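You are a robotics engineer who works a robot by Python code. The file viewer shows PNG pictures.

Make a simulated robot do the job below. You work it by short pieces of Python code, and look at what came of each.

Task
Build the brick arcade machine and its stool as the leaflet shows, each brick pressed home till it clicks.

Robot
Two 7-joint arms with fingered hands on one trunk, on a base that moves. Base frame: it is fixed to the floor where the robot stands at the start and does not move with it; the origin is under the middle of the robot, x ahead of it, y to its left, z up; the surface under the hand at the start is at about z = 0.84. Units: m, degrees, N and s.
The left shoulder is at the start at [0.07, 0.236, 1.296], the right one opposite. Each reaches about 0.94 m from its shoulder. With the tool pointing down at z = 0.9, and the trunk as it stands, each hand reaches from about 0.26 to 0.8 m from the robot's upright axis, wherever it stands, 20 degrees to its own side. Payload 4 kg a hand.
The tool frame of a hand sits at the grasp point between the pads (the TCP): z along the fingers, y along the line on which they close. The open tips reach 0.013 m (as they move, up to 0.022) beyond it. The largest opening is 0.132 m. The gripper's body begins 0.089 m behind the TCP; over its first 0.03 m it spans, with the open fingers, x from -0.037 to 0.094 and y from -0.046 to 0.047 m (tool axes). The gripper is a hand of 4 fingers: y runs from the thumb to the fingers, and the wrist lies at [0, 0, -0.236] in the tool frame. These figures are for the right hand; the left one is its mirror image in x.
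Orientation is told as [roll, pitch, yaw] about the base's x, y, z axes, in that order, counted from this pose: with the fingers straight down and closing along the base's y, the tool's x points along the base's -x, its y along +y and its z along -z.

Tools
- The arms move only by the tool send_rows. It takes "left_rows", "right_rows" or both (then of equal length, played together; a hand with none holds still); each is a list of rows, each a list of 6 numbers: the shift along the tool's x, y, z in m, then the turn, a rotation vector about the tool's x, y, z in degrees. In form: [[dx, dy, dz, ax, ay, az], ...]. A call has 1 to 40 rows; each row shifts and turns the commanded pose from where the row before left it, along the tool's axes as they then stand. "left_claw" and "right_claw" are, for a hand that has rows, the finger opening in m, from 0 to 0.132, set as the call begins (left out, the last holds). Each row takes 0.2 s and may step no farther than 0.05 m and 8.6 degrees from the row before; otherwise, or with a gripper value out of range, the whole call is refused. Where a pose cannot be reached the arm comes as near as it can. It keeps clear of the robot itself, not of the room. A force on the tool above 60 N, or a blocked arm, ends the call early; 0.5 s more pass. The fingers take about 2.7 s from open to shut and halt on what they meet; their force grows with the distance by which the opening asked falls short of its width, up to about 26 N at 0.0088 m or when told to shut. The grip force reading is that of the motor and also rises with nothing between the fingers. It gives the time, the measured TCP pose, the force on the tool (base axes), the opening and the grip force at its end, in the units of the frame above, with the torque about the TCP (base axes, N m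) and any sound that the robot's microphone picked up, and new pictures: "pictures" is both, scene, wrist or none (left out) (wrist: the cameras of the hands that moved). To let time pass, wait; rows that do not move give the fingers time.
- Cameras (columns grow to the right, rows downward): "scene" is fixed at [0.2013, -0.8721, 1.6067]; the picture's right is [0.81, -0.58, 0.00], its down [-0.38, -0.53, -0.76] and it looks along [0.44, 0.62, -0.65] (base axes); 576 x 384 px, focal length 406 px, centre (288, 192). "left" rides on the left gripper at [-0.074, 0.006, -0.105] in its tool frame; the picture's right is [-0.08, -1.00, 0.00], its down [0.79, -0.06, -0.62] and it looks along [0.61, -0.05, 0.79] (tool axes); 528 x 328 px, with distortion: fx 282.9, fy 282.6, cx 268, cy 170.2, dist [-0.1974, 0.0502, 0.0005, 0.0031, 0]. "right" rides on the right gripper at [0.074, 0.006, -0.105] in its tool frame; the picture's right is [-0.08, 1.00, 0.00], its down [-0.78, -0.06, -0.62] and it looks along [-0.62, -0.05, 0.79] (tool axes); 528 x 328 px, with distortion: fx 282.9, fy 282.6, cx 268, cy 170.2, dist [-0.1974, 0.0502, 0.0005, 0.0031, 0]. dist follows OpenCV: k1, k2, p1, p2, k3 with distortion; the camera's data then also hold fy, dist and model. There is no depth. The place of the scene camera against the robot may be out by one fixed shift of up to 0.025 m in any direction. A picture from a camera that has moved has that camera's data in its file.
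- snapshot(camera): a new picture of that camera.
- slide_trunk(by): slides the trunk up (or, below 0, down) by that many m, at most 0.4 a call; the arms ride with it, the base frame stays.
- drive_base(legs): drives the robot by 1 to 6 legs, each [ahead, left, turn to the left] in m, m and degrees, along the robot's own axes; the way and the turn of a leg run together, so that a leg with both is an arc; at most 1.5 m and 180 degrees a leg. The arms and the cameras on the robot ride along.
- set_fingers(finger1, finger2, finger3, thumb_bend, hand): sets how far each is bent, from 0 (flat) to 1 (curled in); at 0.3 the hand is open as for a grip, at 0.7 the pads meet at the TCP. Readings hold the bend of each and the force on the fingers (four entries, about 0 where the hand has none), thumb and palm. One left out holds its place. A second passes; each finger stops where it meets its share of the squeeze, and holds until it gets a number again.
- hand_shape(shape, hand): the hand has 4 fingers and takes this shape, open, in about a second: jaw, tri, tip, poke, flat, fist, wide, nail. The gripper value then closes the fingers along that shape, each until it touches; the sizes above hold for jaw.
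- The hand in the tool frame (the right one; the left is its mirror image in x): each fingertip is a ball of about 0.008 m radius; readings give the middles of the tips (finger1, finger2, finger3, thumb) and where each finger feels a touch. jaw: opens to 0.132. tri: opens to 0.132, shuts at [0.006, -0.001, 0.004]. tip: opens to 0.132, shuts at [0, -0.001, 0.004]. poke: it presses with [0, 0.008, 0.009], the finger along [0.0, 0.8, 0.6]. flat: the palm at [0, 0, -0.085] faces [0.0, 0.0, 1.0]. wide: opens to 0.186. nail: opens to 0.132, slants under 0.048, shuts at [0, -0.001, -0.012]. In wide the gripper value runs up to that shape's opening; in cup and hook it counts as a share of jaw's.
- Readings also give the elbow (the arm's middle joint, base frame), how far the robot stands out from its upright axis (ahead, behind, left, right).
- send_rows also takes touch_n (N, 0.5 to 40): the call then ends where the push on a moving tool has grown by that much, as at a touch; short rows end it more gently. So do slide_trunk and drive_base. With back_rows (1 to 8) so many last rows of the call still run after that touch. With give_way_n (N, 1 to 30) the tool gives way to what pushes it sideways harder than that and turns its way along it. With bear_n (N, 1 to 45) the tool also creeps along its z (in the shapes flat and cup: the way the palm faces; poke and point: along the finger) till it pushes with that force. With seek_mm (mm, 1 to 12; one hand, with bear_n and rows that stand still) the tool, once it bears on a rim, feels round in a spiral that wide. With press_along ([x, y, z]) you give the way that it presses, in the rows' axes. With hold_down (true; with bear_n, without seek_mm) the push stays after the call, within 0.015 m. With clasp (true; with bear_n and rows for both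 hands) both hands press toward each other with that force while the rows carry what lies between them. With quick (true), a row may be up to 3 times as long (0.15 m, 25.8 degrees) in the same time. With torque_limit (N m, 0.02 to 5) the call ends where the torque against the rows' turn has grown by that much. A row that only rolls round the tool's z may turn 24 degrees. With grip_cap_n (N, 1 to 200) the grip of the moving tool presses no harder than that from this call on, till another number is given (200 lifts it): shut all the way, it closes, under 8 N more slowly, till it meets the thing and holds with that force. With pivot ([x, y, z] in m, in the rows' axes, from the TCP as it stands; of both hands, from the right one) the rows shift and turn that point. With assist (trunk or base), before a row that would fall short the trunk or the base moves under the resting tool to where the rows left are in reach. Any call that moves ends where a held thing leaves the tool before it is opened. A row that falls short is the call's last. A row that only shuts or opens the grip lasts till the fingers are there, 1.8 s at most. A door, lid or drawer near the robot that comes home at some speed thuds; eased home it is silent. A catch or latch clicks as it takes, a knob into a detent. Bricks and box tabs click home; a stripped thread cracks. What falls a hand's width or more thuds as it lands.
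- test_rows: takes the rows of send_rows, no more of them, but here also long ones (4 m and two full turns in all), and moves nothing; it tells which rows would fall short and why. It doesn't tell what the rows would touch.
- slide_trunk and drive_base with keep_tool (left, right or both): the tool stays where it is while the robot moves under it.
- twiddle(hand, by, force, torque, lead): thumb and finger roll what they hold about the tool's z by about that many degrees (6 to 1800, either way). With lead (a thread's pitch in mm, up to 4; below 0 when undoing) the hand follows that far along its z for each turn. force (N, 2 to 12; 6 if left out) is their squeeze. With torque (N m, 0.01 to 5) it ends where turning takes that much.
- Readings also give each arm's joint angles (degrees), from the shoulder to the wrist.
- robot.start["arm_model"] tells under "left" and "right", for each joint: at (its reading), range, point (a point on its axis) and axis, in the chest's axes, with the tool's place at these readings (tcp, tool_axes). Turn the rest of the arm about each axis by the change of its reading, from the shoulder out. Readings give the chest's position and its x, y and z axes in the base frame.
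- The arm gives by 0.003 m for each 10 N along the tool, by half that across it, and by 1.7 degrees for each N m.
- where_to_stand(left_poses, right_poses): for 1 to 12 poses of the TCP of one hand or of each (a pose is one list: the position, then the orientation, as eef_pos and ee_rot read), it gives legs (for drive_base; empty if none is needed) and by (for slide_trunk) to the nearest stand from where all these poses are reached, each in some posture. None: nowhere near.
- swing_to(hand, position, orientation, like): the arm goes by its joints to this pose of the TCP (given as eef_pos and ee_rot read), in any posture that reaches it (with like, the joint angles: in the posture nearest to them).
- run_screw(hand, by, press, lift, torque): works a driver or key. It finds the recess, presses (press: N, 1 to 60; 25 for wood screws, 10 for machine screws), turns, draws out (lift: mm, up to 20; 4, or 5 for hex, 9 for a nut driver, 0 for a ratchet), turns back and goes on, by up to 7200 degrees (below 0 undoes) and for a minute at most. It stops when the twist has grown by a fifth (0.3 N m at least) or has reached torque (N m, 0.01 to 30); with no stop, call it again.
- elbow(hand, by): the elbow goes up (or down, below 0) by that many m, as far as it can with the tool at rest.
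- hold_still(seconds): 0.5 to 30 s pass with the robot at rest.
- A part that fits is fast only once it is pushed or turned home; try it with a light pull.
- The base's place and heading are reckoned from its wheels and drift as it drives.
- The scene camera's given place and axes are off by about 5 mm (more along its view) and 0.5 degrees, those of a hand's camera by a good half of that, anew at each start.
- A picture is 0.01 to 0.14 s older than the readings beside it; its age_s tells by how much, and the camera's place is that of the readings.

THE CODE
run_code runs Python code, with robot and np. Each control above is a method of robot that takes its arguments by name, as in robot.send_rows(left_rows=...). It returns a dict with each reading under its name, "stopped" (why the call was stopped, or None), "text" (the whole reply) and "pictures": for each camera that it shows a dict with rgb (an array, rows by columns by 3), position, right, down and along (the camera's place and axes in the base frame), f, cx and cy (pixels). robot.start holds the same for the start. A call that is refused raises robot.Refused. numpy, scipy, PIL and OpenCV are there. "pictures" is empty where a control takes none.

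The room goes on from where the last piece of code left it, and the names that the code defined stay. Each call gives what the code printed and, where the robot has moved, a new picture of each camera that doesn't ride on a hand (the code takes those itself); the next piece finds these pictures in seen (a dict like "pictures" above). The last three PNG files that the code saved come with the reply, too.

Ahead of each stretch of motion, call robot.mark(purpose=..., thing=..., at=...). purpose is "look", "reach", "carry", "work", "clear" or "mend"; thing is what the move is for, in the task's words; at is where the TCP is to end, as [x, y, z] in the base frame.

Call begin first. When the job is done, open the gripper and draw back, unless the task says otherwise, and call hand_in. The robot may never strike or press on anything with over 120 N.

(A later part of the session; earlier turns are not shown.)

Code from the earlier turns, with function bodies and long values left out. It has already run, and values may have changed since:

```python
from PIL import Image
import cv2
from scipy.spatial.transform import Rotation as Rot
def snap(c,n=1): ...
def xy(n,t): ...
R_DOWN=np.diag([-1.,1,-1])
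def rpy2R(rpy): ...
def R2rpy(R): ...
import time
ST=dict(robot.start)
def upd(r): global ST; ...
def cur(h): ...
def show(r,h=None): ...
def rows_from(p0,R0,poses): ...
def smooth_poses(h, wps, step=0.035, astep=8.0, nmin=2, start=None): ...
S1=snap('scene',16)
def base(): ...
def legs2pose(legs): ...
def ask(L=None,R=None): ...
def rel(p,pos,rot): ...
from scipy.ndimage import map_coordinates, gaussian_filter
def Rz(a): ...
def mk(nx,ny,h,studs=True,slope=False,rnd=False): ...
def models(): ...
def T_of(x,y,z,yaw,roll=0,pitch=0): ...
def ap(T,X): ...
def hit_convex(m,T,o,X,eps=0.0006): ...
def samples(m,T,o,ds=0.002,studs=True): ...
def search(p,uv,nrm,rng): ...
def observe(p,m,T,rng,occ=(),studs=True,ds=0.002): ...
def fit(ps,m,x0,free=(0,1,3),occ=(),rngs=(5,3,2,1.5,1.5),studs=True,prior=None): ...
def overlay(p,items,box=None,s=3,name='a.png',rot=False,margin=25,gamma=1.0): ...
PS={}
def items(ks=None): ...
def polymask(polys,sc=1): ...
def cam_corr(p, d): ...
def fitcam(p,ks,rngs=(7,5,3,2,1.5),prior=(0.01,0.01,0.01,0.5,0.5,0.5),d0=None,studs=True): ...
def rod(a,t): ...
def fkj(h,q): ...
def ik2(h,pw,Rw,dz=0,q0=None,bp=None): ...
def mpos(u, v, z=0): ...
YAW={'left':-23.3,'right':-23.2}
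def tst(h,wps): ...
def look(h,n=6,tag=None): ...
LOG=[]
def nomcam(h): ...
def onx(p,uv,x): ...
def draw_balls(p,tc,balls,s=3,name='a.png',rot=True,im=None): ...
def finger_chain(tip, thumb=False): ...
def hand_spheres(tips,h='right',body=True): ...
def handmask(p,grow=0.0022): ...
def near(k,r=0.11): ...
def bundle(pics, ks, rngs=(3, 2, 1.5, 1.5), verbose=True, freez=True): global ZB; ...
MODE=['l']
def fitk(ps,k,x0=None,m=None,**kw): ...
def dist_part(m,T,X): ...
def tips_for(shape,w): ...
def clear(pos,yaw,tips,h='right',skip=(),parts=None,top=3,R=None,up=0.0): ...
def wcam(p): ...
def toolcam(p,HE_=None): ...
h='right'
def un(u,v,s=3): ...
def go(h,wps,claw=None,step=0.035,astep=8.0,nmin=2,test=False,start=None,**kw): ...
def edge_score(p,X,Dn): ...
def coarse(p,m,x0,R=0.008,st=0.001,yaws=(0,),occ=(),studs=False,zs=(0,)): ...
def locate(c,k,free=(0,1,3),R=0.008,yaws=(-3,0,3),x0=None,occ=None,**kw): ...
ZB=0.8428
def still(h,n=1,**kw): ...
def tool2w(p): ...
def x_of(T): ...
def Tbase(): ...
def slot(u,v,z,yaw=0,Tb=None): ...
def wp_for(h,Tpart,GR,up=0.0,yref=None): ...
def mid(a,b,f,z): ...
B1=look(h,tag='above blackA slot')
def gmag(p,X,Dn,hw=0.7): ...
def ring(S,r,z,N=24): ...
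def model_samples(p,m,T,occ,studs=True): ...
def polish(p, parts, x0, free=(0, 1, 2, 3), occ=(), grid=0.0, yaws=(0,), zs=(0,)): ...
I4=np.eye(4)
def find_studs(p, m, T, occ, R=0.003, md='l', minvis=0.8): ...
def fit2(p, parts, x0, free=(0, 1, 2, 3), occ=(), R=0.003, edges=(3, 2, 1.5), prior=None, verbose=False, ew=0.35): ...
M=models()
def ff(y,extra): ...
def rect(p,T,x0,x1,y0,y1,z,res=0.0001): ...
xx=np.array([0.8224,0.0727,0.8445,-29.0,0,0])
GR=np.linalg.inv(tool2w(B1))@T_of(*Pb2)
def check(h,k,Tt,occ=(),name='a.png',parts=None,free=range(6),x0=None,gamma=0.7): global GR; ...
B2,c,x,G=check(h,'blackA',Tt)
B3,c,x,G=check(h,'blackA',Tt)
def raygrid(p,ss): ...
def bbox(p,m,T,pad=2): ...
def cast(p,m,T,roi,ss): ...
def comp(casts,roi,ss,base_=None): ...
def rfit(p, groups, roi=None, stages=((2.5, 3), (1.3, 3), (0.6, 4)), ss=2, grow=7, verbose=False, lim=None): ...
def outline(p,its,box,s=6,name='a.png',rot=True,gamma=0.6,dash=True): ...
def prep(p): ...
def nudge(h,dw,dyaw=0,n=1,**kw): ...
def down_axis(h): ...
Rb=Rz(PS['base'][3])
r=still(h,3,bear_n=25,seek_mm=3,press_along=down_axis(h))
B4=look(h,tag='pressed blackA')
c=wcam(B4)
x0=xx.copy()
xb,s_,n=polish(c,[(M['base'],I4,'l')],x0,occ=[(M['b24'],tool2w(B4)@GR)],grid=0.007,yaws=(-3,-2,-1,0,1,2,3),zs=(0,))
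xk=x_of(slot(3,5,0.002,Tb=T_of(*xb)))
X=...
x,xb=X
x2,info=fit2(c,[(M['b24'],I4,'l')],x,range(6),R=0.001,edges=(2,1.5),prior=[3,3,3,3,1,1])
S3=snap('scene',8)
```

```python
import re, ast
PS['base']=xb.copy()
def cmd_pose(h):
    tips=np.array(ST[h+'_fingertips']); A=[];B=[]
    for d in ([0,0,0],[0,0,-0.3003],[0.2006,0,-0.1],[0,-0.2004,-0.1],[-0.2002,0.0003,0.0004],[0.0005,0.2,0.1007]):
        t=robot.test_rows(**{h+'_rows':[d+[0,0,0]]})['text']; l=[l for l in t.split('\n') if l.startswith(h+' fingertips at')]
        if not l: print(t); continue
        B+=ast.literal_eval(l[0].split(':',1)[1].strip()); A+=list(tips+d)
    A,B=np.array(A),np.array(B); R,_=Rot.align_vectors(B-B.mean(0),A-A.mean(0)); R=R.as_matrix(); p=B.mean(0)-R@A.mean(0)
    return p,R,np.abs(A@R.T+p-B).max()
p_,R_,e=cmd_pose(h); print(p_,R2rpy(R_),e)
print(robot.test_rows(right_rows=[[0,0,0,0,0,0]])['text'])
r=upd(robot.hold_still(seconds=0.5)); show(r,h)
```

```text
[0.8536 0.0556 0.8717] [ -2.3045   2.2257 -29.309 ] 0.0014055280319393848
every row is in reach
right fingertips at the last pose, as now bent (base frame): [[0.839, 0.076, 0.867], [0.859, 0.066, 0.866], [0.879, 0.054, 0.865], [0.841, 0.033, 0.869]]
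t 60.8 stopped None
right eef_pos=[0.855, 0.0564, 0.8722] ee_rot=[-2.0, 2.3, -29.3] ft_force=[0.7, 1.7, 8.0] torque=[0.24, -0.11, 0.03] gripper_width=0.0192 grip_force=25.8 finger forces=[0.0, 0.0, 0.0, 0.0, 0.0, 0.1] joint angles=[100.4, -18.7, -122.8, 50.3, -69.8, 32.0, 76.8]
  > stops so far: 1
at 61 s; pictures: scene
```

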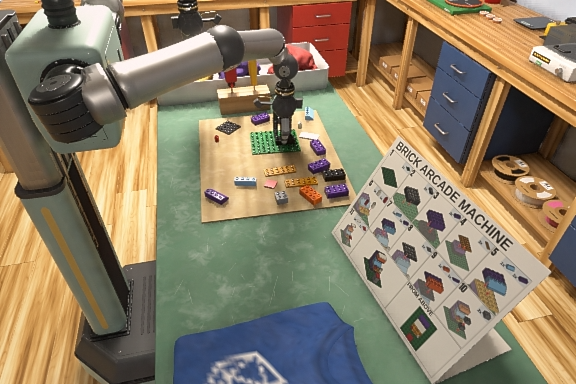

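```python
G=np.linalg.inv(tool2w(B4))@T_of(*((x+x2)/2)); print(G[:3,3])
Tt=slot(3,5,0.0018); w=wp_for(h,Tt,G); print(w)
r=go(h,[w],start=(B4['tcp'],rpy2R(B4['rot'])),step=0.003,astep=2); show(r,h)
r=still(h,8,bear_n=25,press_along=down_axis(h)); show(r,h); print(r['right_fingertips'],r.get('right_mean force'))
B5=look(h,tag='pressed blackA'); B5['mask']=handmask(B5,0.0008); c=wcam(B5)
xb=PS['base'].copy(); xk=x_of(slot(3,5,0.001,Tb=T_of(*xb)))
X,info=rfit(c,[dict(x=xk,free=range(6),parts=[(M['b24'],I4)]),dict(x=xb,free=(0,1,2,3),parts=[(M['base'],I4)])],roi=(130,0,400,225),stages=((2,3),(1.2,2),(0.7,3))); print(X,info)
x,xb=X
print('brick vs slot',x_of(np.linalg.inv(slot(3,5,0,Tb=T_of(*xb)))@T_of(*x)))
outline(c,[(M['b24'],T_of(*x)),(M['base'],T_of(*xb))],(130,0,400,225),5,'a.png');
```

```text
[-0.0029 -0.0072  0.0198]
[np.float64(0.8551427973128025), np.float64(0.05571960074039022), np.float64(0.8726790787515125), np.float64(-29.149055176327415), np.float64(0.9218555011438061), np.float64(4.968349759488146)]
t 65.3 stopped None
right eef_pos=[0.8546, 0.0557, 0.8743] ee_rot=[0.3, 5.0, -29.0] ft_force=[0.4, 1.1, 7.0] torque=[0.14, -0.1, 0.02] gripper_width=0.0191 grip_force=26.0 finger forces=[0.0, 0.1, 0.0, 0.1, 0.0, 0.1] joint angles=[99.9, -16.9, -121.9, 50.0, -69.1, 34.0, 75.2]
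  > right joints allow a turn about the tool's z of: [110.0, -270.0]
  > stops so far: 1
t 67.4 stopped None
right eef_pos=[0.8557, 0.056, 0.8694] ee_rot=[0.6, 4.5, -29.7] ft_force=[2.7, 5.4, 34.3] torque=[-0.23, -0.1, -0.35] gripper_width=0.0204 grip_force=26.4 finger forces=[0.0, 0.1, 0.0, 0.0, 0.0, 0.0] joint angles=[99.1, -17.0, -121.9, 49.2, -68.7, 33.3, 75.5]
  > right joints allow a turn about the tool's z of: [110.0, -270.0]
  > stops so far: 1
[[0.0227, 0.0129, 0.0044], [0.0002, 0.012, 0.0052], [-0.0229, 0.0118, 0.0046], [-0.0003, -0.0232, 0.0029]] [1.24, 3.6, 19.21]
[array([  0.8536,   0.0496,   0.8545, -28.8235,  -2.2875,  -4.8595]), array([  0.8332,   0.0795,   0.8454, -28.9796,   0.    ,   0.    ])] {'rel': 0.759, 'sd': array([0.07, 0.09, 0.1 , 0.12, 0.29, 0.13, 0.02, 0.02, 0.04, 0.02]), 'last': np.float64(0.73)}
brick vs slot [ 0.0002 -0.0003  0.0027  0.1562 -2.2875 -4.8595]
at 67 s; pictures: scene, a.png
```

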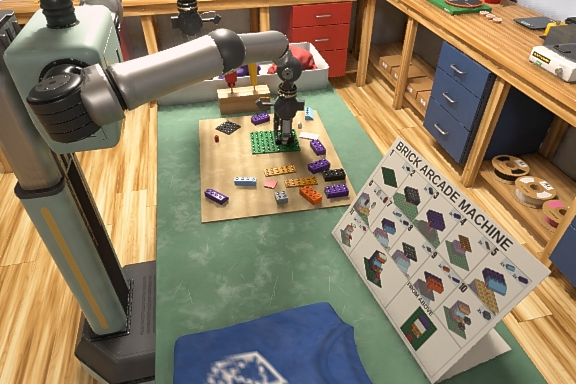

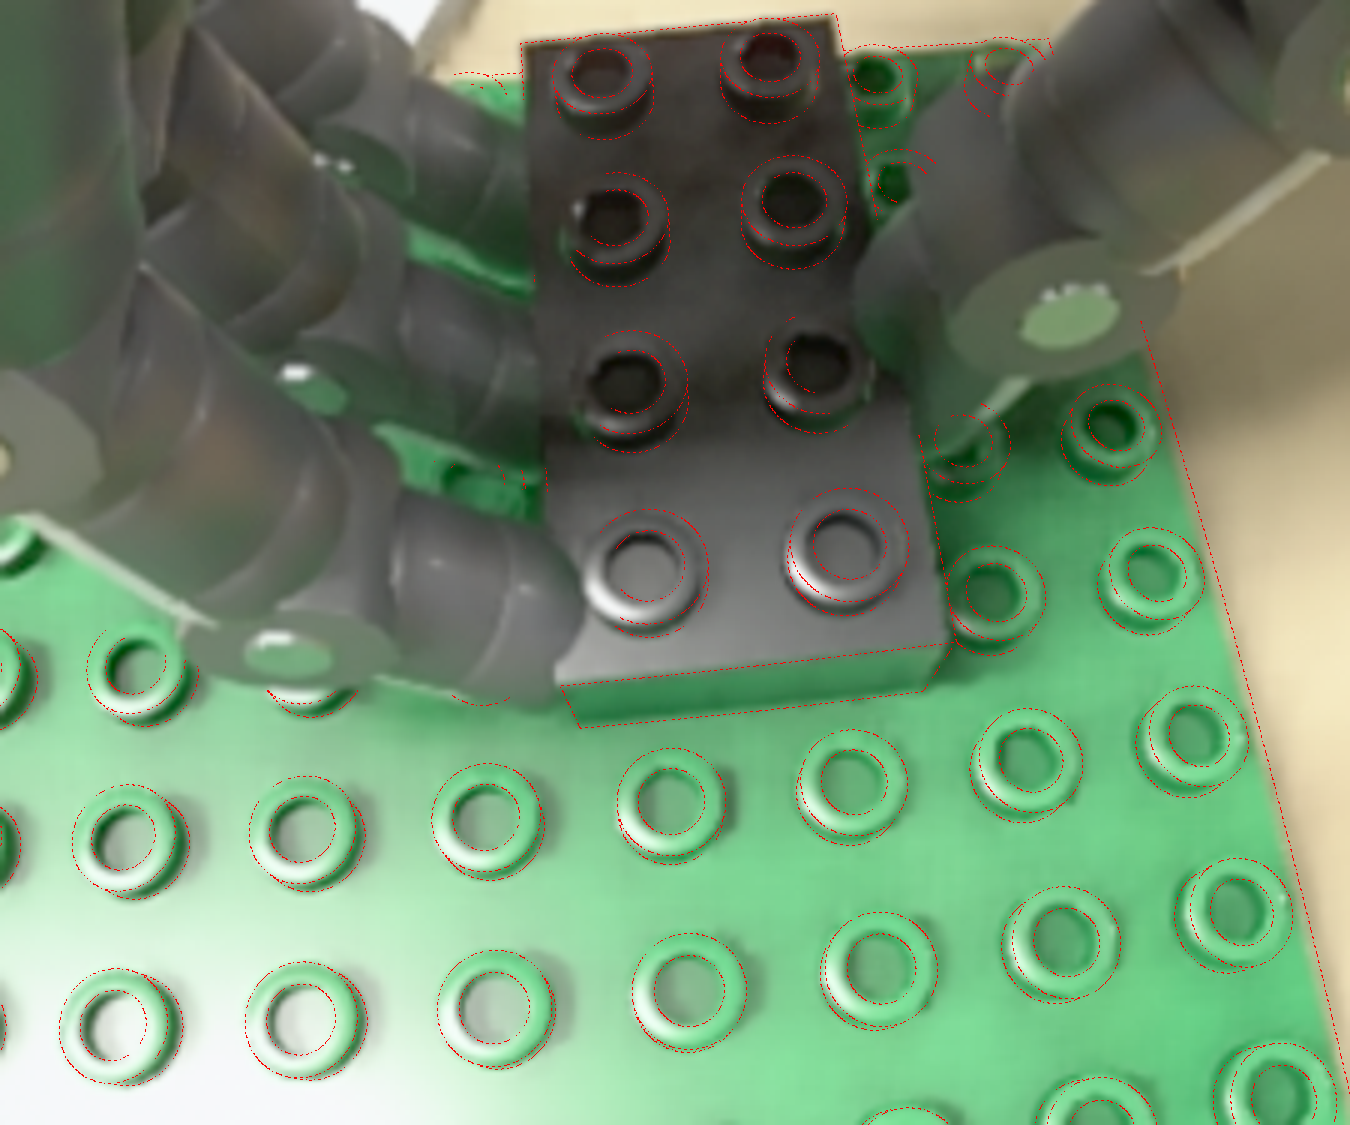

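```python
p_,R_,e=cmd_pose(h); print(p_,R2rpy(R_),e)
robot.mark(purpose='mend',thing='first black 2x4 brick',at=[0.855,0.056,0.873])
w=[0.8553,0.056,0.8722,-29.2,0.5,1.0]
r=go(h,[w],start=(p_,R_),step=0.004,astep=2,grip_cap_n=8); show(r,h); print(r['right_fingertips'],r.get('right_touch'))
B6=look(h,tag='soft grip'); B6['mask']=handmask(B6,0.0008); c=wcam(B6)
xb=PS['base'].copy(); xk=x_of(slot(3,5,0.002,Tb=T_of(*xb)))
X,info=rfit(c,[dict(x=xk,free=range(6),parts=[(M['b24'],I4)]),dict(x=xb,free=(0,1,2,3),parts=[(M['base'],I4)])],roi=(130,0,400,225),stages=((2,3),(1.2,2),(0.7,3))); print(X,info)
x,xb=X
print('brick vs slot',x_of(np.linalg.inv(slot(3,5,0,Tb=T_of(*xb)))@T_of(*x)))
outline(c,[(M['b24'],T_of(*x)),(M['base'],T_of(*xb))],(130,0,400,225),5,'a.png');
```

```text
[0.8533 0.0544 0.8588] [  0.5965   4.906  -29.1557] 0.0008696068562398275
t 68.8 stopped None
right eef_pos=[0.8577, 0.0575, 0.8762] ee_rot=[0.3, 1.2, -29.2] ft_force=[0.8, 3.2, 7.8] torque=[-0.03, 0.06, 0.01] gripper_width=0.0204 grip_force=8.3 finger forces=[1.6, 1.7, 2.0, 0.0, 6.3, 0.1] joint angles=[100.5, -15.4, -119.3, 54.7, -68.4, 27.6, 78.5]
  > right joints allow a turn about the tool's z of: [100.0, -280.0]
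  > stops so far: 1
[[0.0227, 0.0129, 0.0044], [0.0006, 0.0128, 0.0059], [-0.0234, 0.0133, 0.0055], [-0.0011, -0.0258, 0.003]] [[0.0228, 0.0091, 0.0051], [0.0, 0.0097, 0.0061], [-0.0226, 0.0105, 0.0064], [-0.0002, -0.0224, 0.0043]]
[array([  0.8559,   0.049 ,   0.852 , -27.9391,  -1.544 ,  -2.8639]), array([  0.8342,   0.0784,   0.8427, -28.3266,   0.    ,   0.    ])] {'rel': 0.907, 'sd': array([0.1 , 0.14, 0.15, 0.15, 0.38, 0.2 , 0.05, 0.04, 0.09, 0.06]), 'last': np.float64(0.36)}
brick vs slot [ 0.0011  0.0004  0.0028  0.3874 -1.544  -2.8639]
at 69 s; pictures: scene, a.png
```

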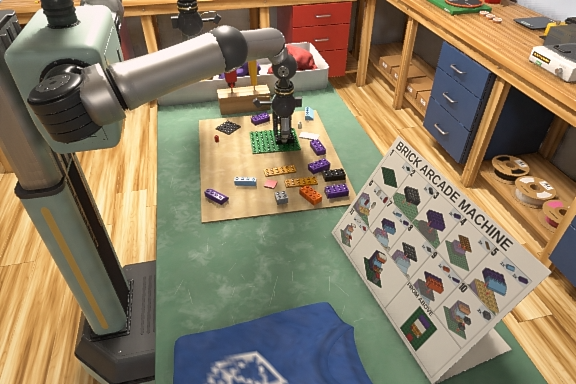

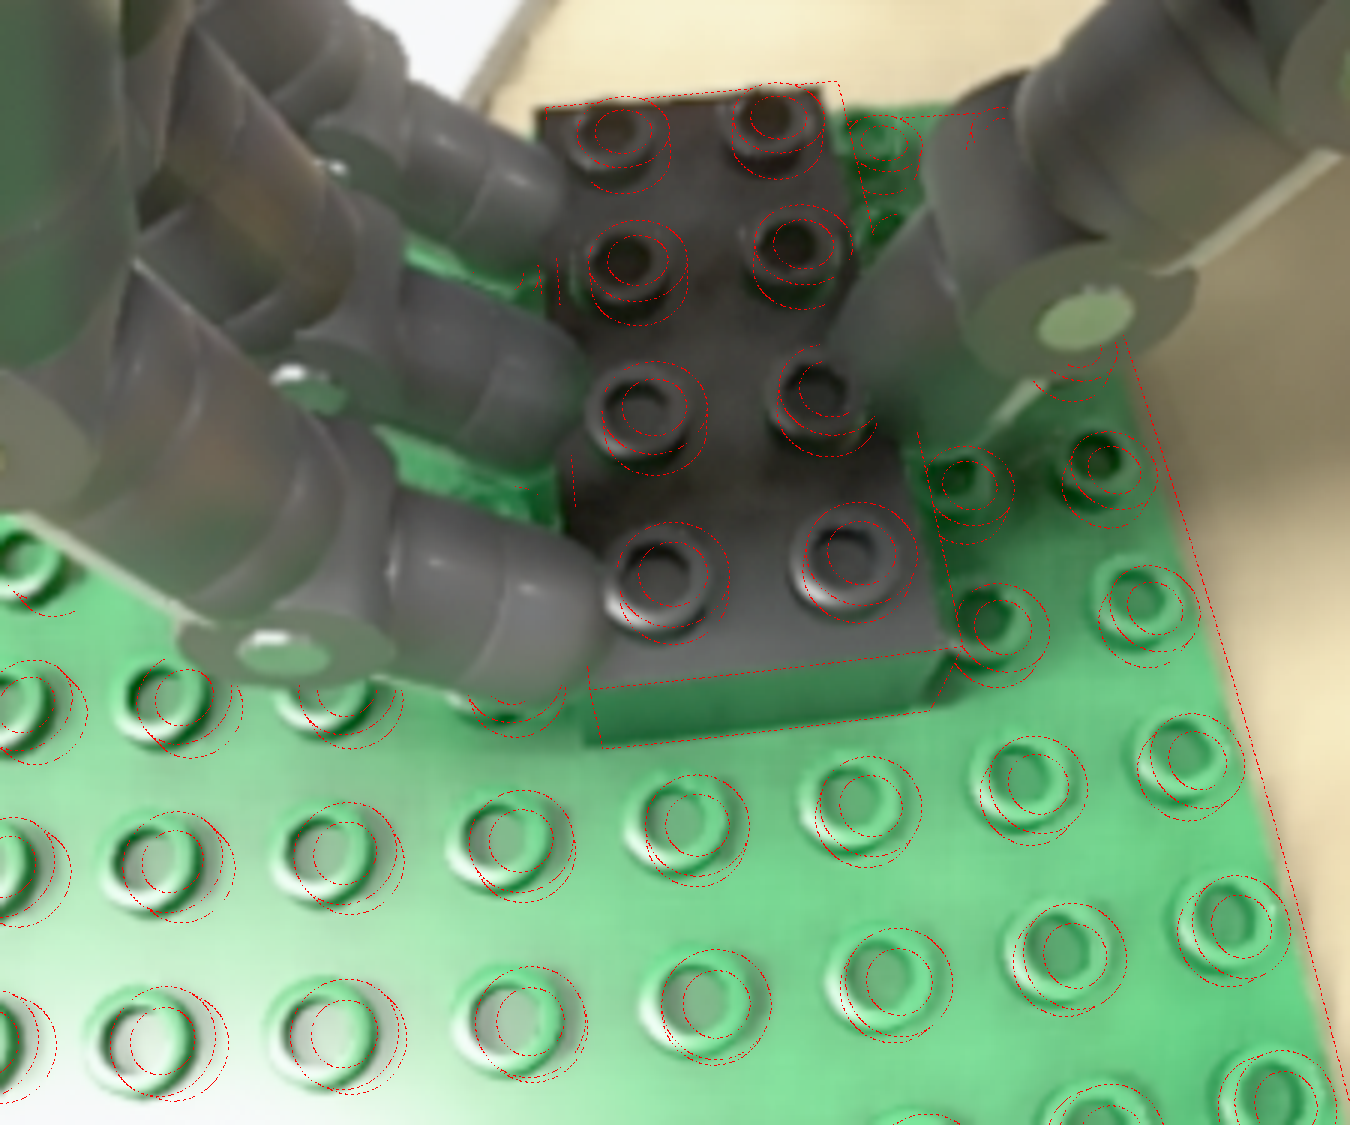

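```python
def look(h,n=5,tag=None):
    ims=[];p=None
    for i in range(n+1):
        p=robot.snapshot(camera=h)['pictures'][h]; ims.append(p['rgb'].astype(np.float32))
    df=[float(cv2.GaussianBlur(np.abs(cv2.GaussianBlur(a-ims[-1],(0,0),1.2)).mean(-1),(0,0),6).max()) for a in ims[:-1]]
    use=[a for a,d in zip(ims[:-1],df) if d<max(2.2,0)]+[ims[-1]]
    if len(use)<n: print('picture still moving',np.round(df,1))
    p=dict(p); p['f32']=np.mean(use,0); p['rgb']=np.clip(p['f32']+.5,0,255).astype(np.uint8)
    p['tcp']=np.array(ST[h+'_eef_pos']); p['rot']=np.array(ST[h+'_ee_rot']); p['tips']=np.array(ST[h+'_fingertips']); p['hand']=h; p['shape']=ST[h+'_shape']; p['bend']=np.array(ST[h+'_bend']); p['tag']=tag
    p['mask']=handmask(p,0.001); LOG.append(p); return p
r=upd(robot.send_rows(right_rows=[[0,0,-0.002,0,0,0],[0,0,-0.001,0,0,0],[0,0,0,0,0,0],[0,0,0,0,0,0]],right_claw=0.055)); show(r,h); print(r['right_fingertips'])
B7=look(h,tag='released'); c=wcam(B7)
xb=polish(c,[(M['base'],I4,'l')],PS['base'],occ=[(M['b24'],slot(3,5,0))],grid=0.005,yaws=(-2,-1,0,1,2))[0]; xk=x_of(slot(3,5,0.002,Tb=T_of(*xb)))
X,info=rfit(c,[dict(x=xk,free=range(6),parts=[(M['b24'],I4)]),dict(x=xb,free=(0,1,2,3),parts=[(M['base'],I4)])],roi=(130,0,400,225),stages=((2,3),(1.2,2),(0.7,3))); print(X,info)
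x,xb=X
print('brick vs slot',x_of(np.linalg.inv(slot(3,5,0,Tb=T_of(*xb)))@T_of(*x)))
outline(c,[(M['b24'],T_of(*x)),(M['base'],T_of(*xb))],(130,0,400,225),5,'a.png');
```

```text
t 70.6 stopped None
right eef_pos=[0.8579, 0.0565, 0.8741] ee_rot=[0.3, 1.1, -29.1] ft_force=[0.8, -0.2, -0.1] torque=[-0.01, -0.01, -0.01] gripper_width=0.0587 grip_force=0.1 finger forces=[0.0, 0.1, 0.2, 0.1, 0.0, 0.1] joint angles=[100.5, -14.9, -119.0, 55.3, -68.3, 27.1, 78.5]
  > right joints allow a turn about the tool's z of: [100.0, -280.0]
  > heard: click
  > stops so far: 1
[[0.0236, 0.0354, 0.005], [0.0002, 0.0349, 0.0049], [-0.0237, 0.0356, 0.0056], [-0.0002, -0.0402, 0.0037]]
picture still moving [18.6  0.5 31.9  3.3 14.4]
[array([  0.8572,   0.0519,   0.8504, -27.9792,  -1.1242,  -0.245 ]), array([  0.8363,   0.0815,   0.8444, -27.8138,   0.    ,   0.    ])] {'rel': 0.698, 'sd': array([0.07, 0.09, 0.1 , 0.1 , 0.25, 0.12, 0.02, 0.02, 0.03, 0.02]), 'last': np.float64(0.05)}
brick vs slot [ 0.0003 -0.0005 -0.0005 -0.1655 -1.1242 -0.245 ]
at 71 s; pictures: scene, a.png
```

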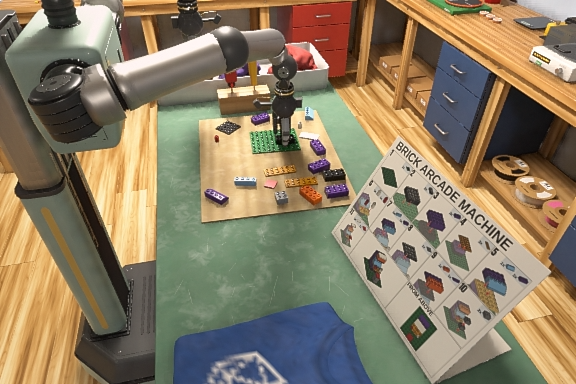

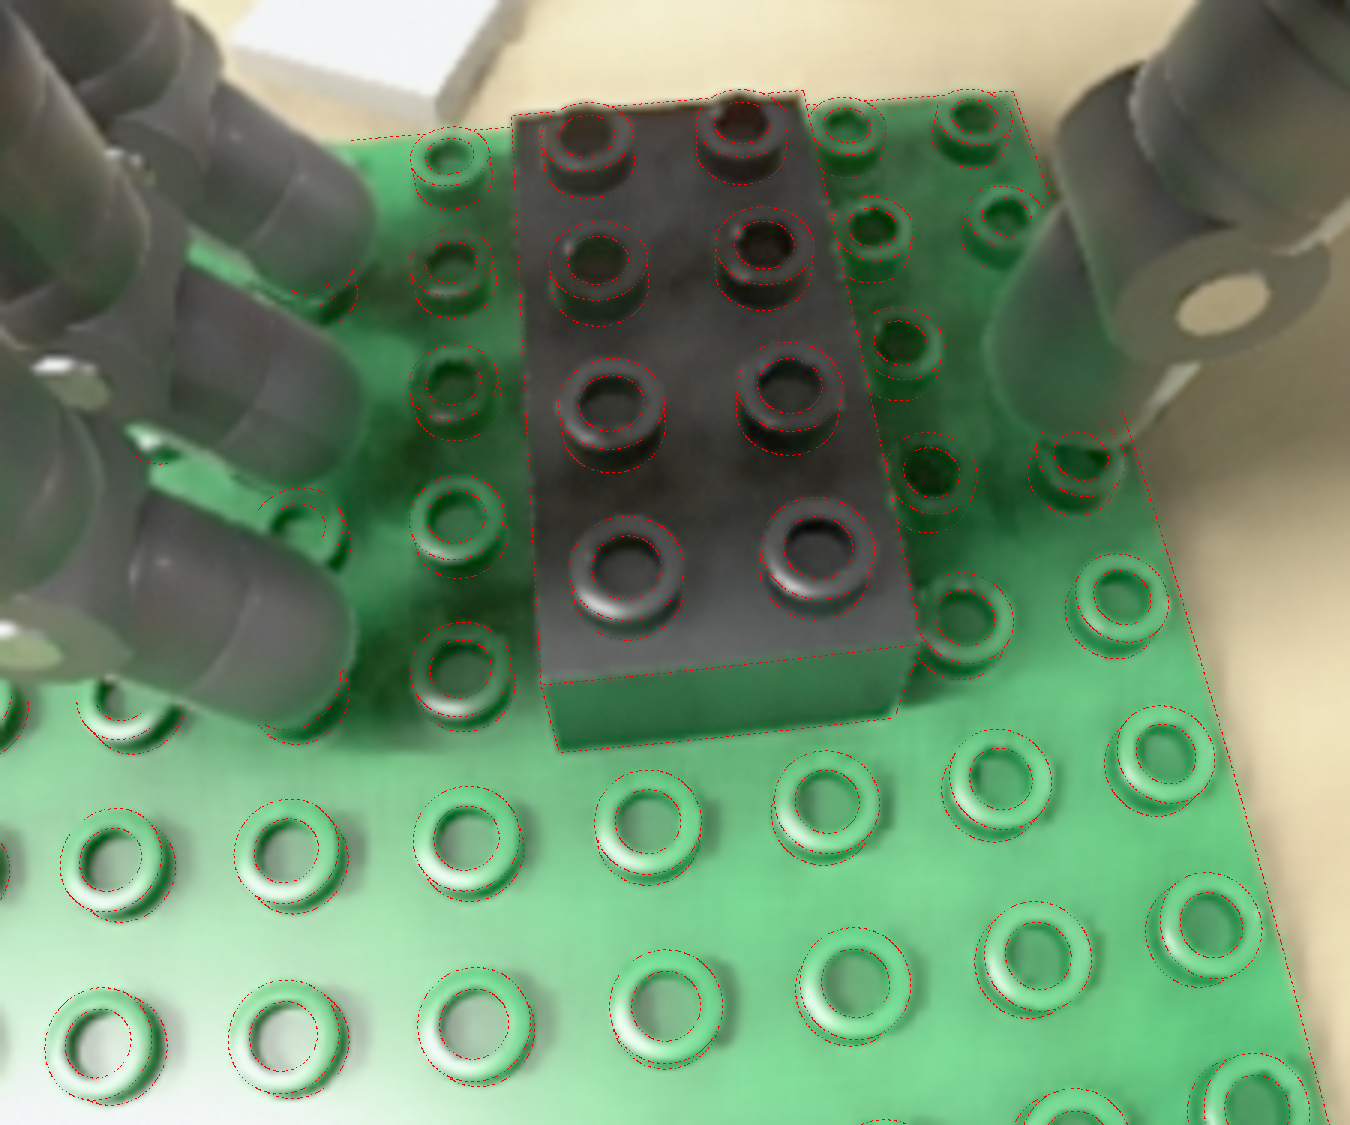

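```python
def look(h,n=9,tag=None):
    ps=[robot.snapshot(camera=h)['pictures'][h] for i in range(n)]; ps.sort(key=lambda p:p['age_s']); ims=[p['rgb'].astype(np.float32) for p in ps]
    df=[float(cv2.GaussianBlur(np.abs(cv2.GaussianBlur(a-ims[0],(0,0),1.2)).mean(-1),(0,0),6).max()) for a in ims]
    use=[a for a,d in zip(ims,df) if d<1.6]
    if len(use)<3: print('picture still moving',np.round(df,1),[p['age_s'] for p in ps])
    p=dict(ps[0]); p['f32']=np.mean(use,0); p['rgb']=np.clip(p['f32']+.5,0,255).astype(np.uint8)
    p['tcp']=np.array(ST[h+'_eef_pos']); p['rot']=np.array(ST[h+'_ee_rot']); p['tips']=np.array(ST[h+'_fingertips']); p['hand']=h; p['shape']=ST[h+'_shape']; p['bend']=np.array(ST[h+'_bend']); p['tag']=tag
    p['mask']=handmask(p,0.001); LOG.append(p); return p
PS['base']=xb.copy()
# slots: (u, v, z, yaw of the part's long axis against the baseplate's)
SL=dict(blackA=(3,5,0,0),blackB=(3,3,0,0))
PLACED=['blackA']
def sync():
    for k in PLACED: PS[k]=x_of(slot(*SL[k]))
sync()
for k in ['whitet','pur3','pur2','yel1']:
    try: x,e,n=locate(c,k,R=0.008); print(k,np.round((x-PS[k])[:2]*1000,1),round((x-PS[k])[3],1),round(e,2),n)
    except Exception as ex: print(k,ex)
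P=PS['blackB']
for y in (90,-90):
    for w in (0.074,0.08): print('pick',y,w,clear(np.r_[P[:2],ZB+0.019],P[3]+y,tips_for('tip',w),skip=['blackB']))
    Ts=slot(*SL['blackB']); print('place',y,clear(Ts[:3,3]+[0,0,0.019],PS['base'][3]+y,tips_for('tip',0.064),skip=['blackB']))
tst('right',[[*cur(h)[0][:2],0.93,-29],[*P[:2],0.93,64],[*P[:2],0.86,64],[*P[:2],0.91,64],[*Ts[:2,3],0.91,62],[*Ts[:2,3],0.865,62]])
```

```text
whitet [-2.  -2.8] -0.3 0.11 130
pur3 [-2.9 -3.6] -0.5 0.2 194
pur2 [-4.6 -5.8] -0.6 0.16 93
yel1 [-2.1 -1.9] -1.1 0.2 130
pick 90 0.074 [(np.float64(6.1), 'yel2', 1, 2), (np.float64(17.1), 'orange', 0, 2), (np.float64(18.6), 'pur2', 1, 2)]
pick 90 0.08 [(np.float64(4.2), 'yel2', 1, 2), (np.float64(17.1), 'orange', 0, 2), (np.float64(18.3), 'pur2', 1, 2)]
place 90 [(np.float64(2.3), 'base', 1, 2), (np.float64(9.7), 'blackA', 3, 2), (np.float64(14.2), 'whitet', 3, 2)]
pick -90 0.074 [(np.float64(5.6), 'yel2', 3, 2), (np.float64(18.8), 'pur2', 3, 2), (np.float64(47.6), 'orange', 3, 1)]
pick -90 0.08 [(np.float64(3.4), 'yel2', 3, 2), (np.float64(18.1), 'pur2', 3, 2), (np.float64(46.1), 'orange', 3, 1)]
place -90 [(np.float64(2.3), 'base', 1, 2), (np.float64(9.7), 'blackA', 3, 2), (np.float64(14.9), 'whitet', 1, 2)]
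['every row is in reach']
at 71 s; pictures: scene
```

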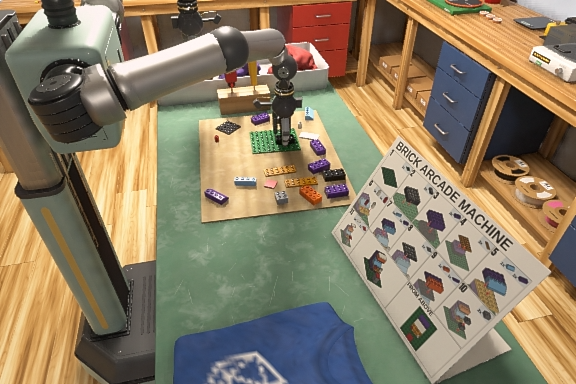

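```python
PS['blackB'][:2]+=[-0.002,-0.003]; P=PS['blackB']
p0=cur(h)[0]; a=np.r_[p0,YAW[h],0,0]; w=np.array([P[0],P[1],ZB+0.07,P[3]+90,0,0])
robot.mark(purpose='reach',thing='second black 2x4 brick',at=[P[0],P[1],ZB+0.019])
r=go(h,[mid(a,w,0.03,0.91),mid(a,w,0.5,0.925),w],grip_cap_n=7); show(r,h)
r=upd(robot.hand_shape(shape='tip',hand=h)); print(r['right_fingertips'],r['right_bend'],r['right_gripper_width'])
C1=look(h,tag='hover blackB'); c=wcam(C1)
x,e,n=locate(c,'blackB',R=0.01); print(x,x-PS['blackB'],e,n)
xz,e,n=locate(c,'blackB',R=0.002,x0=x,free=(0,1,2,3)); print(xz,e,n)
its=items([k for k in PS if k!='blackB'])+[(M['b24'],T_of(*x))]
outline(c,its,(0,0,528,328),3,'a.png',gamma=0.8);
```

```text
t 74.4 stopped None
right eef_pos=[0.8689, -0.1896, 0.9137] ee_rot=[0.1, -0.2, 64.4] ft_force=[-0.5, 0.4, 0.0] torque=[-0.02, -0.01, -0.01] gripper_width=0.0548 grip_force=0.1 finger forces=[0.0, 0.0, 0.1, 0.1, 0.0, 0.1] joint angles=[105.3, 3.6, -130.6, 52.2, -66.0, 35.8, -36.9]
  > right joints allow a turn about the tool's z of: [220.0, -150.0]
  > stops so far: 1
[[0.0231, 0.0981, -0.008], [-0.0002, 0.0728, 0.0056], [-0.0228, 0.0983, -0.0082], [0.0001, -0.0744, 0.0042]] [0.07, 0.3, 0.07, 0.31] 0.1315
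picture still moving [ 0.  25.6  8.5 19.8  2.9  4.2  8.2 18.8 23.2] [0.048, 0.048, 0.048, 0.048, 0.048, 0.048, 0.048, 0.048, 0.048]
[  0.8692  -0.1861   0.8428 -26.5      0.       0.    ] [-0.003   0.0036  0.     -0.8547  0.      0.    ] 0.2708631226608825 202
[  0.8687  -0.1868   0.8446 -26.4929   0.       0.    ] 0.1312557597846313 208
at 75 s; pictures: scene, a.png
```

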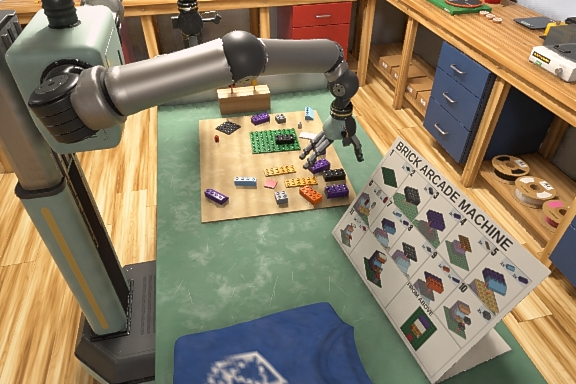

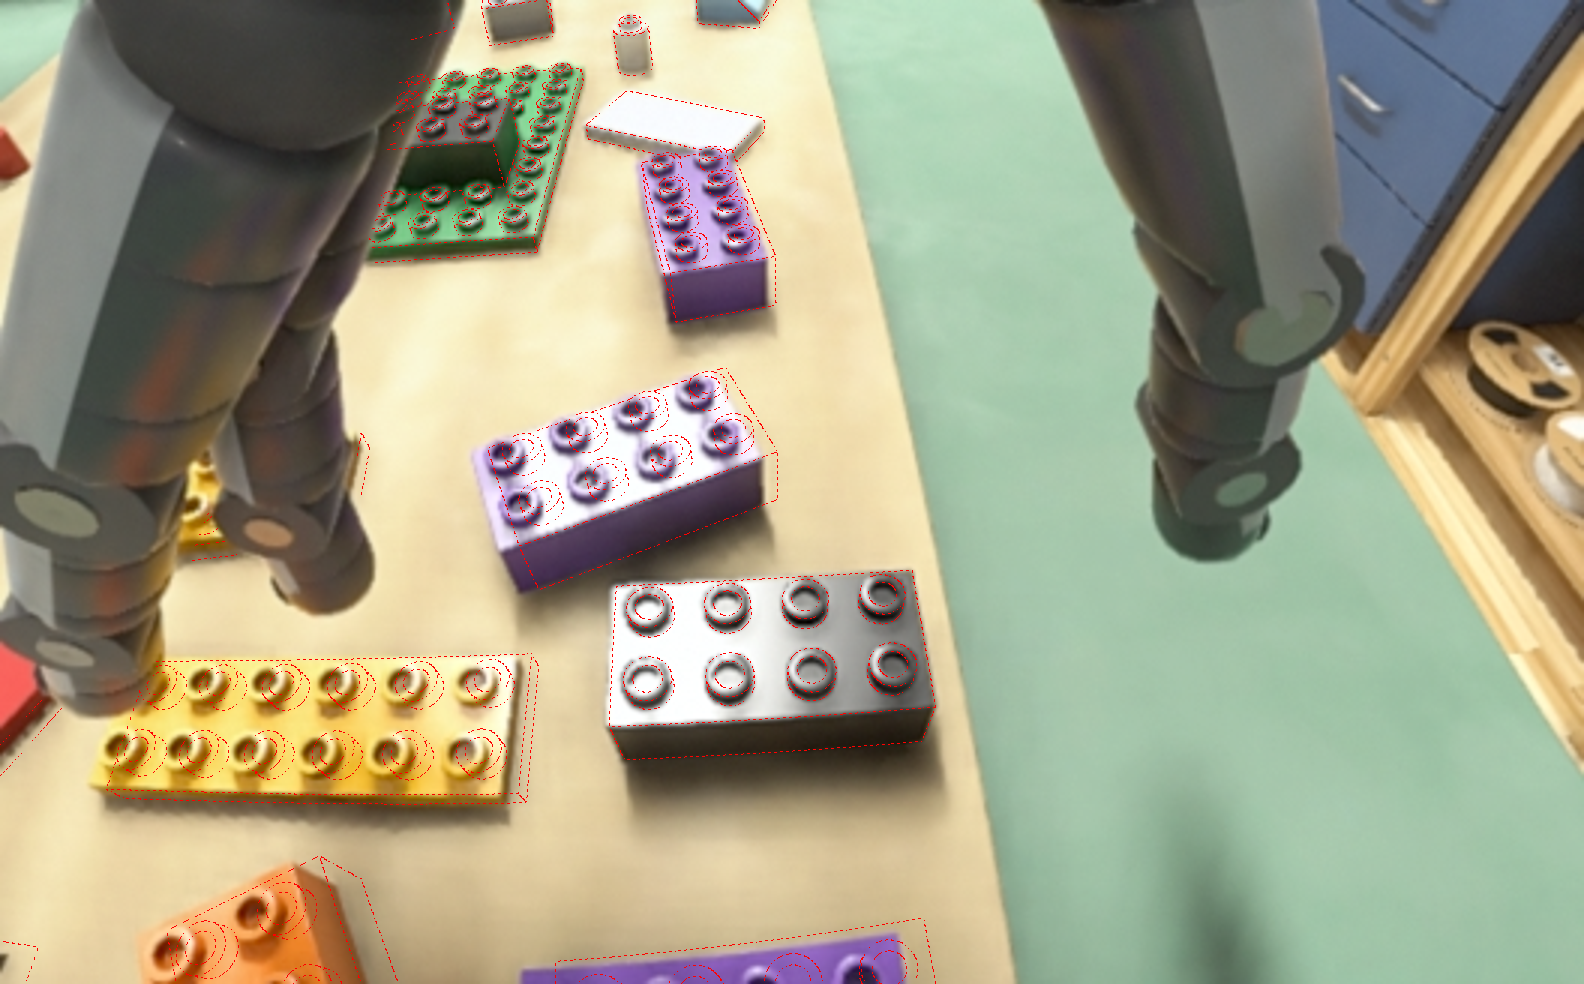

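```python
def look(h,n=7,tag=None):
    ims=[]
    for i in range(16):
        p=robot.snapshot(camera=h)['pictures'][h]; ims.append(p['rgb'].astype(np.float32))
        if i>=n-1:
            df=[float(cv2.GaussianBlur(np.abs(cv2.GaussianBlur(a-ims[-1],(0,0),1.2)).mean(-1),(0,0),6).max()) for a in ims[-n:]]
            use=[a for a,d in zip(ims[-n:],df) if d<1.6]
            if len(use)>=4: break
    if len(use)<4: print('picture still moving',np.round(df,1))
    p=dict(p); p['f32']=np.mean(use,0); p['rgb']=np.clip(p['f32']+.5,0,255).astype(np.uint8)
    p['tcp']=np.array(ST[h+'_eef_pos']); p['rot']=np.array(ST[h+'_ee_rot']); p['tips']=np.array(ST[h+'_fingertips']); p['hand']=h; p['shape']=ST[h+'_shape']; p['bend']=np.array(ST[h+'_bend']); p['tag']=tag
    p['mask']=handmask(p,0.001); LOG.append(p); return p
def intool(p,x): G=np.linalg.inv(tool2w(p))@T_of(*x); return G
def gshow(G):
    e=Rot.from_matrix(R_DOWN@G[:3,:3]).as_euler('ZYX',degrees=True); return f'in tool xyz {np.round(G[:3,3]*1000,1)} mm, yaw/pitch/roll {np.round(e,1)}'
P=(x+xz)/2; PS['blackB']=P.copy()
r=go(h,[[P[0],P[1],P[2]+0.045,P[3]+90],[P[0],P[1],P[2]+0.019,P[3]+90]],claw=0.076,step=0.012,touch_n=3); show(r,h); print(r['right_fingertips'])
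C2=look(h,tag='at blackB'); c=wcam(C2)
x,e,n=locate(c,'blackB',R=0.005,free=(0,1,2,3)); print(x,e,n,gshow(intool(C2,x)))
outline(c,[(M['b24'],T_of(*x))],(0,0,528,328),3,'a.png',gamma=0.8);
```

```text
t 77.8 stopped None
right eef_pos=[0.8676, -0.1875, 0.8618] ee_rot=[-0.3, -0.1, 63.5] ft_force=[-0.2, -0.1, 0.4] torque=[0.0, -0.03, 0.0] gripper_width=0.0772 grip_force=0.2 finger forces=[0.1, 0.1, 0.0, 0.1, 0.0, 0.0] joint angles=[99.4, 4.0, -127.8, 50.8, -65.1, 29.8, -36.3]
  > right joints allow a turn about the tool's z of: [220.0, -150.0]
  > stops so far: 1
[[0.0224, 0.1024, -0.0125], [0.0003, 0.0462, 0.0043], [-0.0234, 0.1035, -0.0135], [0.0003, -0.0489, 0.0037]]
[  0.8692  -0.1877   0.8433 -26.3564   0.       0.    ] 0.1179375413029017 201 in tool xyz [-0.5 -1.4 18.5] mm, yaw/pitch/roll [-89.9   0.3  -0.1]
at 78 s; pictures: scene, a.png
```

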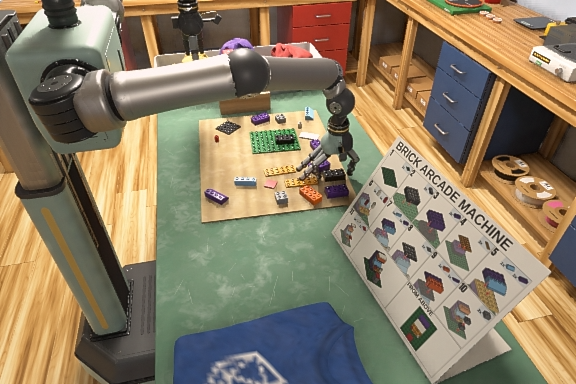

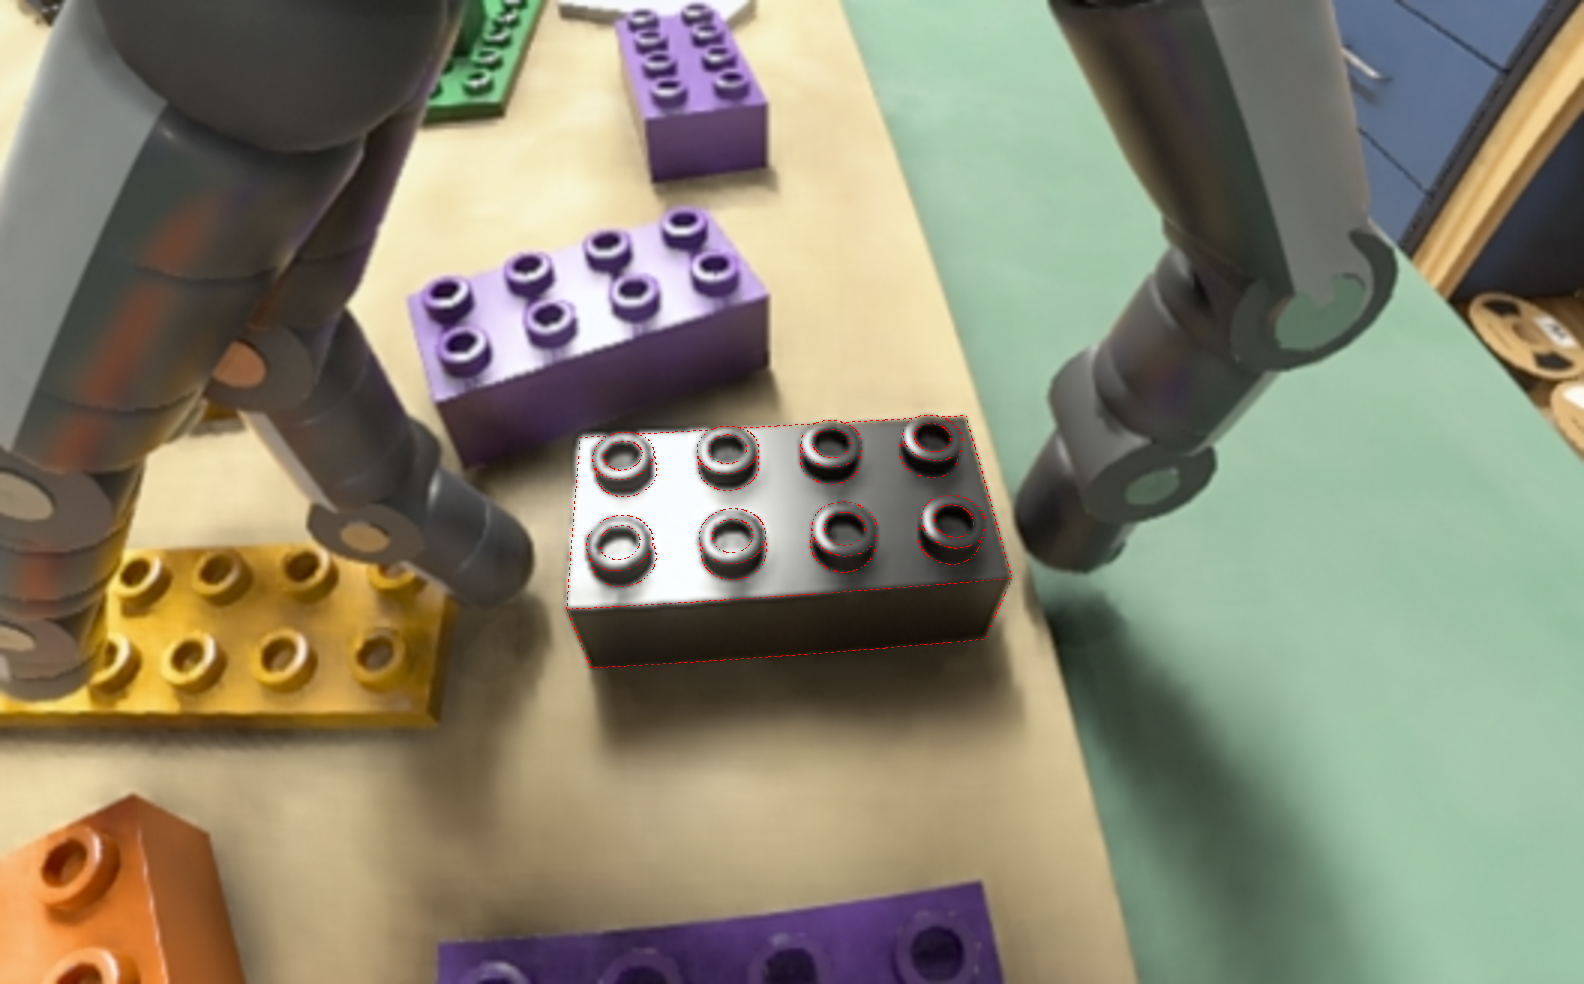

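```python
r=still(h,1,claw=0.0,grip_cap_n=7); show(r,h); print(r['right_fingertips'],r.get('right_touch'))
C3=look(h,tag='gripped blackB'); c=wcam(C3)
x,e,n=locate(c,'blackB',R=0.005,free=(0,1,2,3),x0=x); 
x,info=fit2(c,[(M['b24'],I4,'l')],x,range(6),R=0.0012,edges=(2,1.5),prior=[3,3,3,3,1,1]); print(x,info,gshow(intool(C3,x)))
outline(c,[(M['b24'],T_of(*x))],(110,60,420,240),5,'a.png',gamma=0.8);
```

```text
t 79.5 stopped None
right eef_pos=[0.8673, -0.1871, 0.8649] ee_rot=[-0.5, 0.1, 63.4] ft_force=[-0.2, -0.3, 5.4] torque=[0.01, -0.03, 0.04] gripper_width=0.0568 grip_force=6.9 finger forces=[0.0, 0.0, 0.0, 0.0, 0.1, 0.0] joint angles=[99.6, 4.0, -127.8, 50.8, -65.1, 29.9, -36.4]
  > right joints allow a turn about the tool's z of: [220.0, -150.0]
  > stops so far: 1
[[0.0224, 0.1024, -0.0125], [0.0006, 0.036, 0.0062], [-0.0234, 0.1035, -0.0135], [0.0005, -0.0395, 0.0037]] None
picture still moving [ 0.8  3.9 32.8  2.6 20.2  3.5  0. ]
[  0.868   -0.1874   0.8448 -26.515   -0.0071  -0.0157] studs 6 med 0.34px edges 95 med 0.16px sd [0.18 0.23 0.27 0.3  0.37 0.39] in tool xyz [-0.1 -0.6 20.1] mm, yaw/pitch/roll [-89.9   0.5   0.1]
at 79 s; pictures: scene, a.png
```

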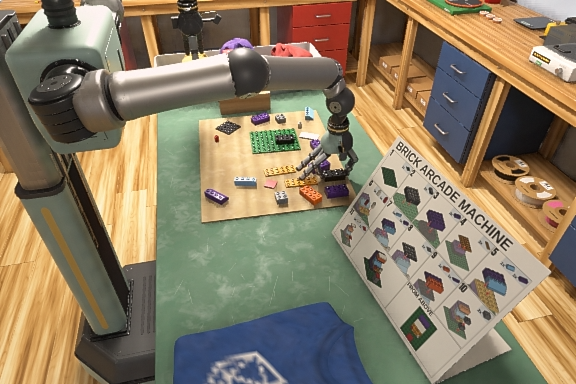

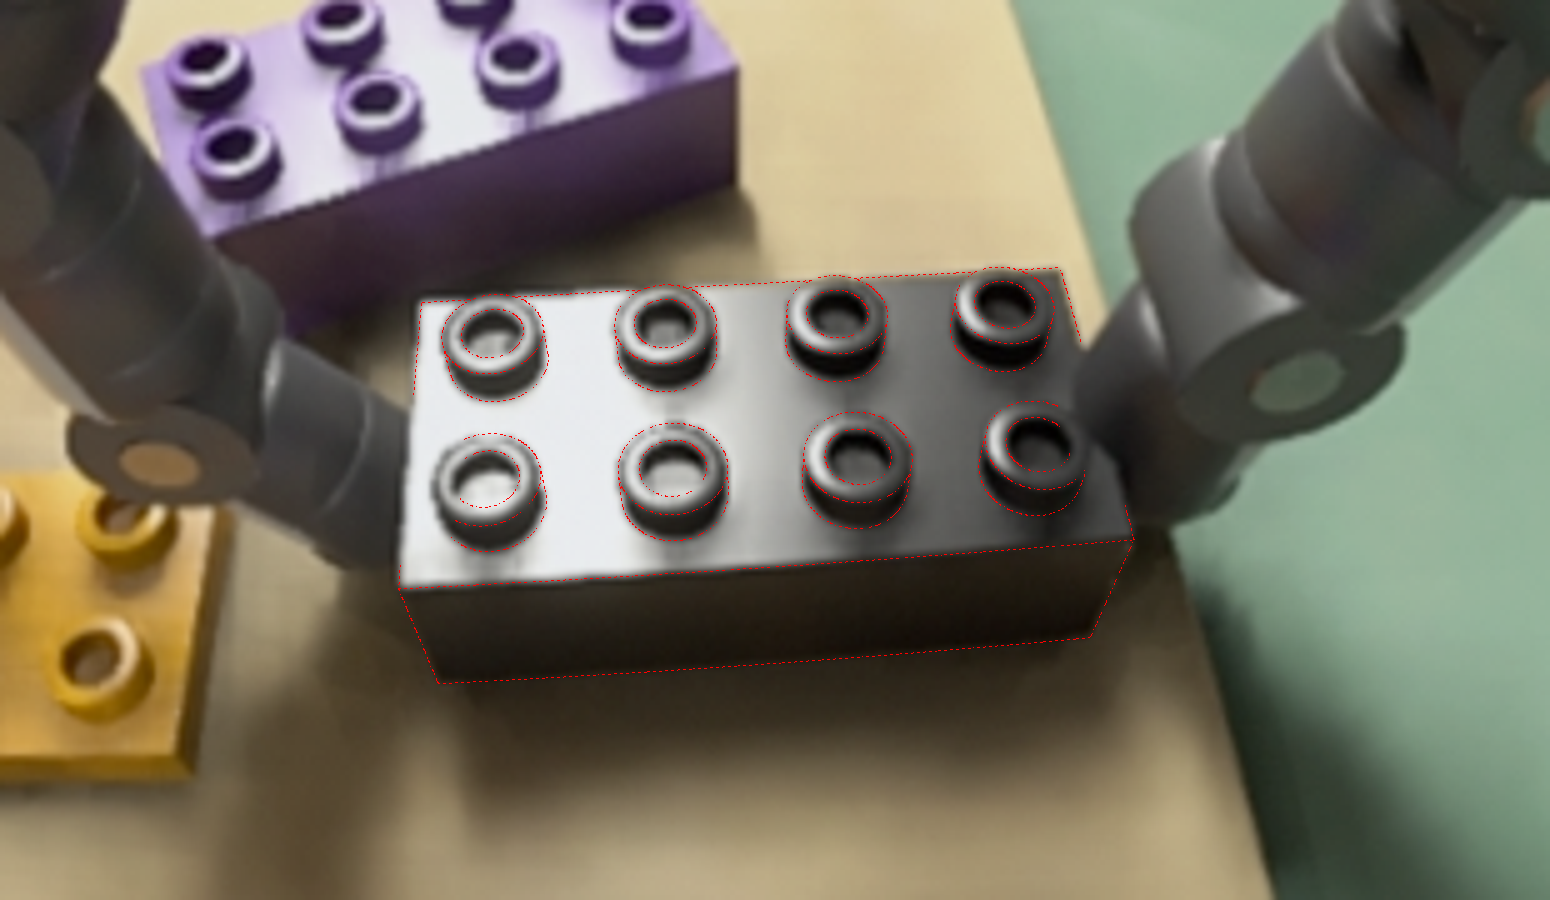

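```python
ps=[robot.snapshot(camera=h)['pictures'][h] for i in range(8)]
print([round(float(p['rgb'].mean()),1) for p in ps],[p['age_s'] for p in ps])
g=[cv2.cvtColor(p['rgb'],cv2.COLOR_RGB2GRAY).astype(np.float32) for p in ps]
print([np.round(cv2.phaseCorrelate(g[0],a)[0],2).tolist() for a in g])
Image.fromarray(np.vstack([np.hstack([np.clip(128+3*(g[i+j*3+1]-g[0]),0,255) for i in range(3)]) for j in range(2)]).astype(np.uint8)).save('a.png')
```

```text
[107.0, 111.6, 101.9, 115.8, 109.1, 97.6, 102.5, 115.8] [0.045, 0.045, 0.045, 0.045, 0.045, 0.045, 0.045, 0.045]
[[0.0, 0.0], [0.0, 0.01], [0.0, 0.0], [0.0, -0.0], [-0.0, 0.01], [-0.0, 0.01], [0.0, 0.0], [0.0, -0.0]]
at 79 s; pictures: a.png
```

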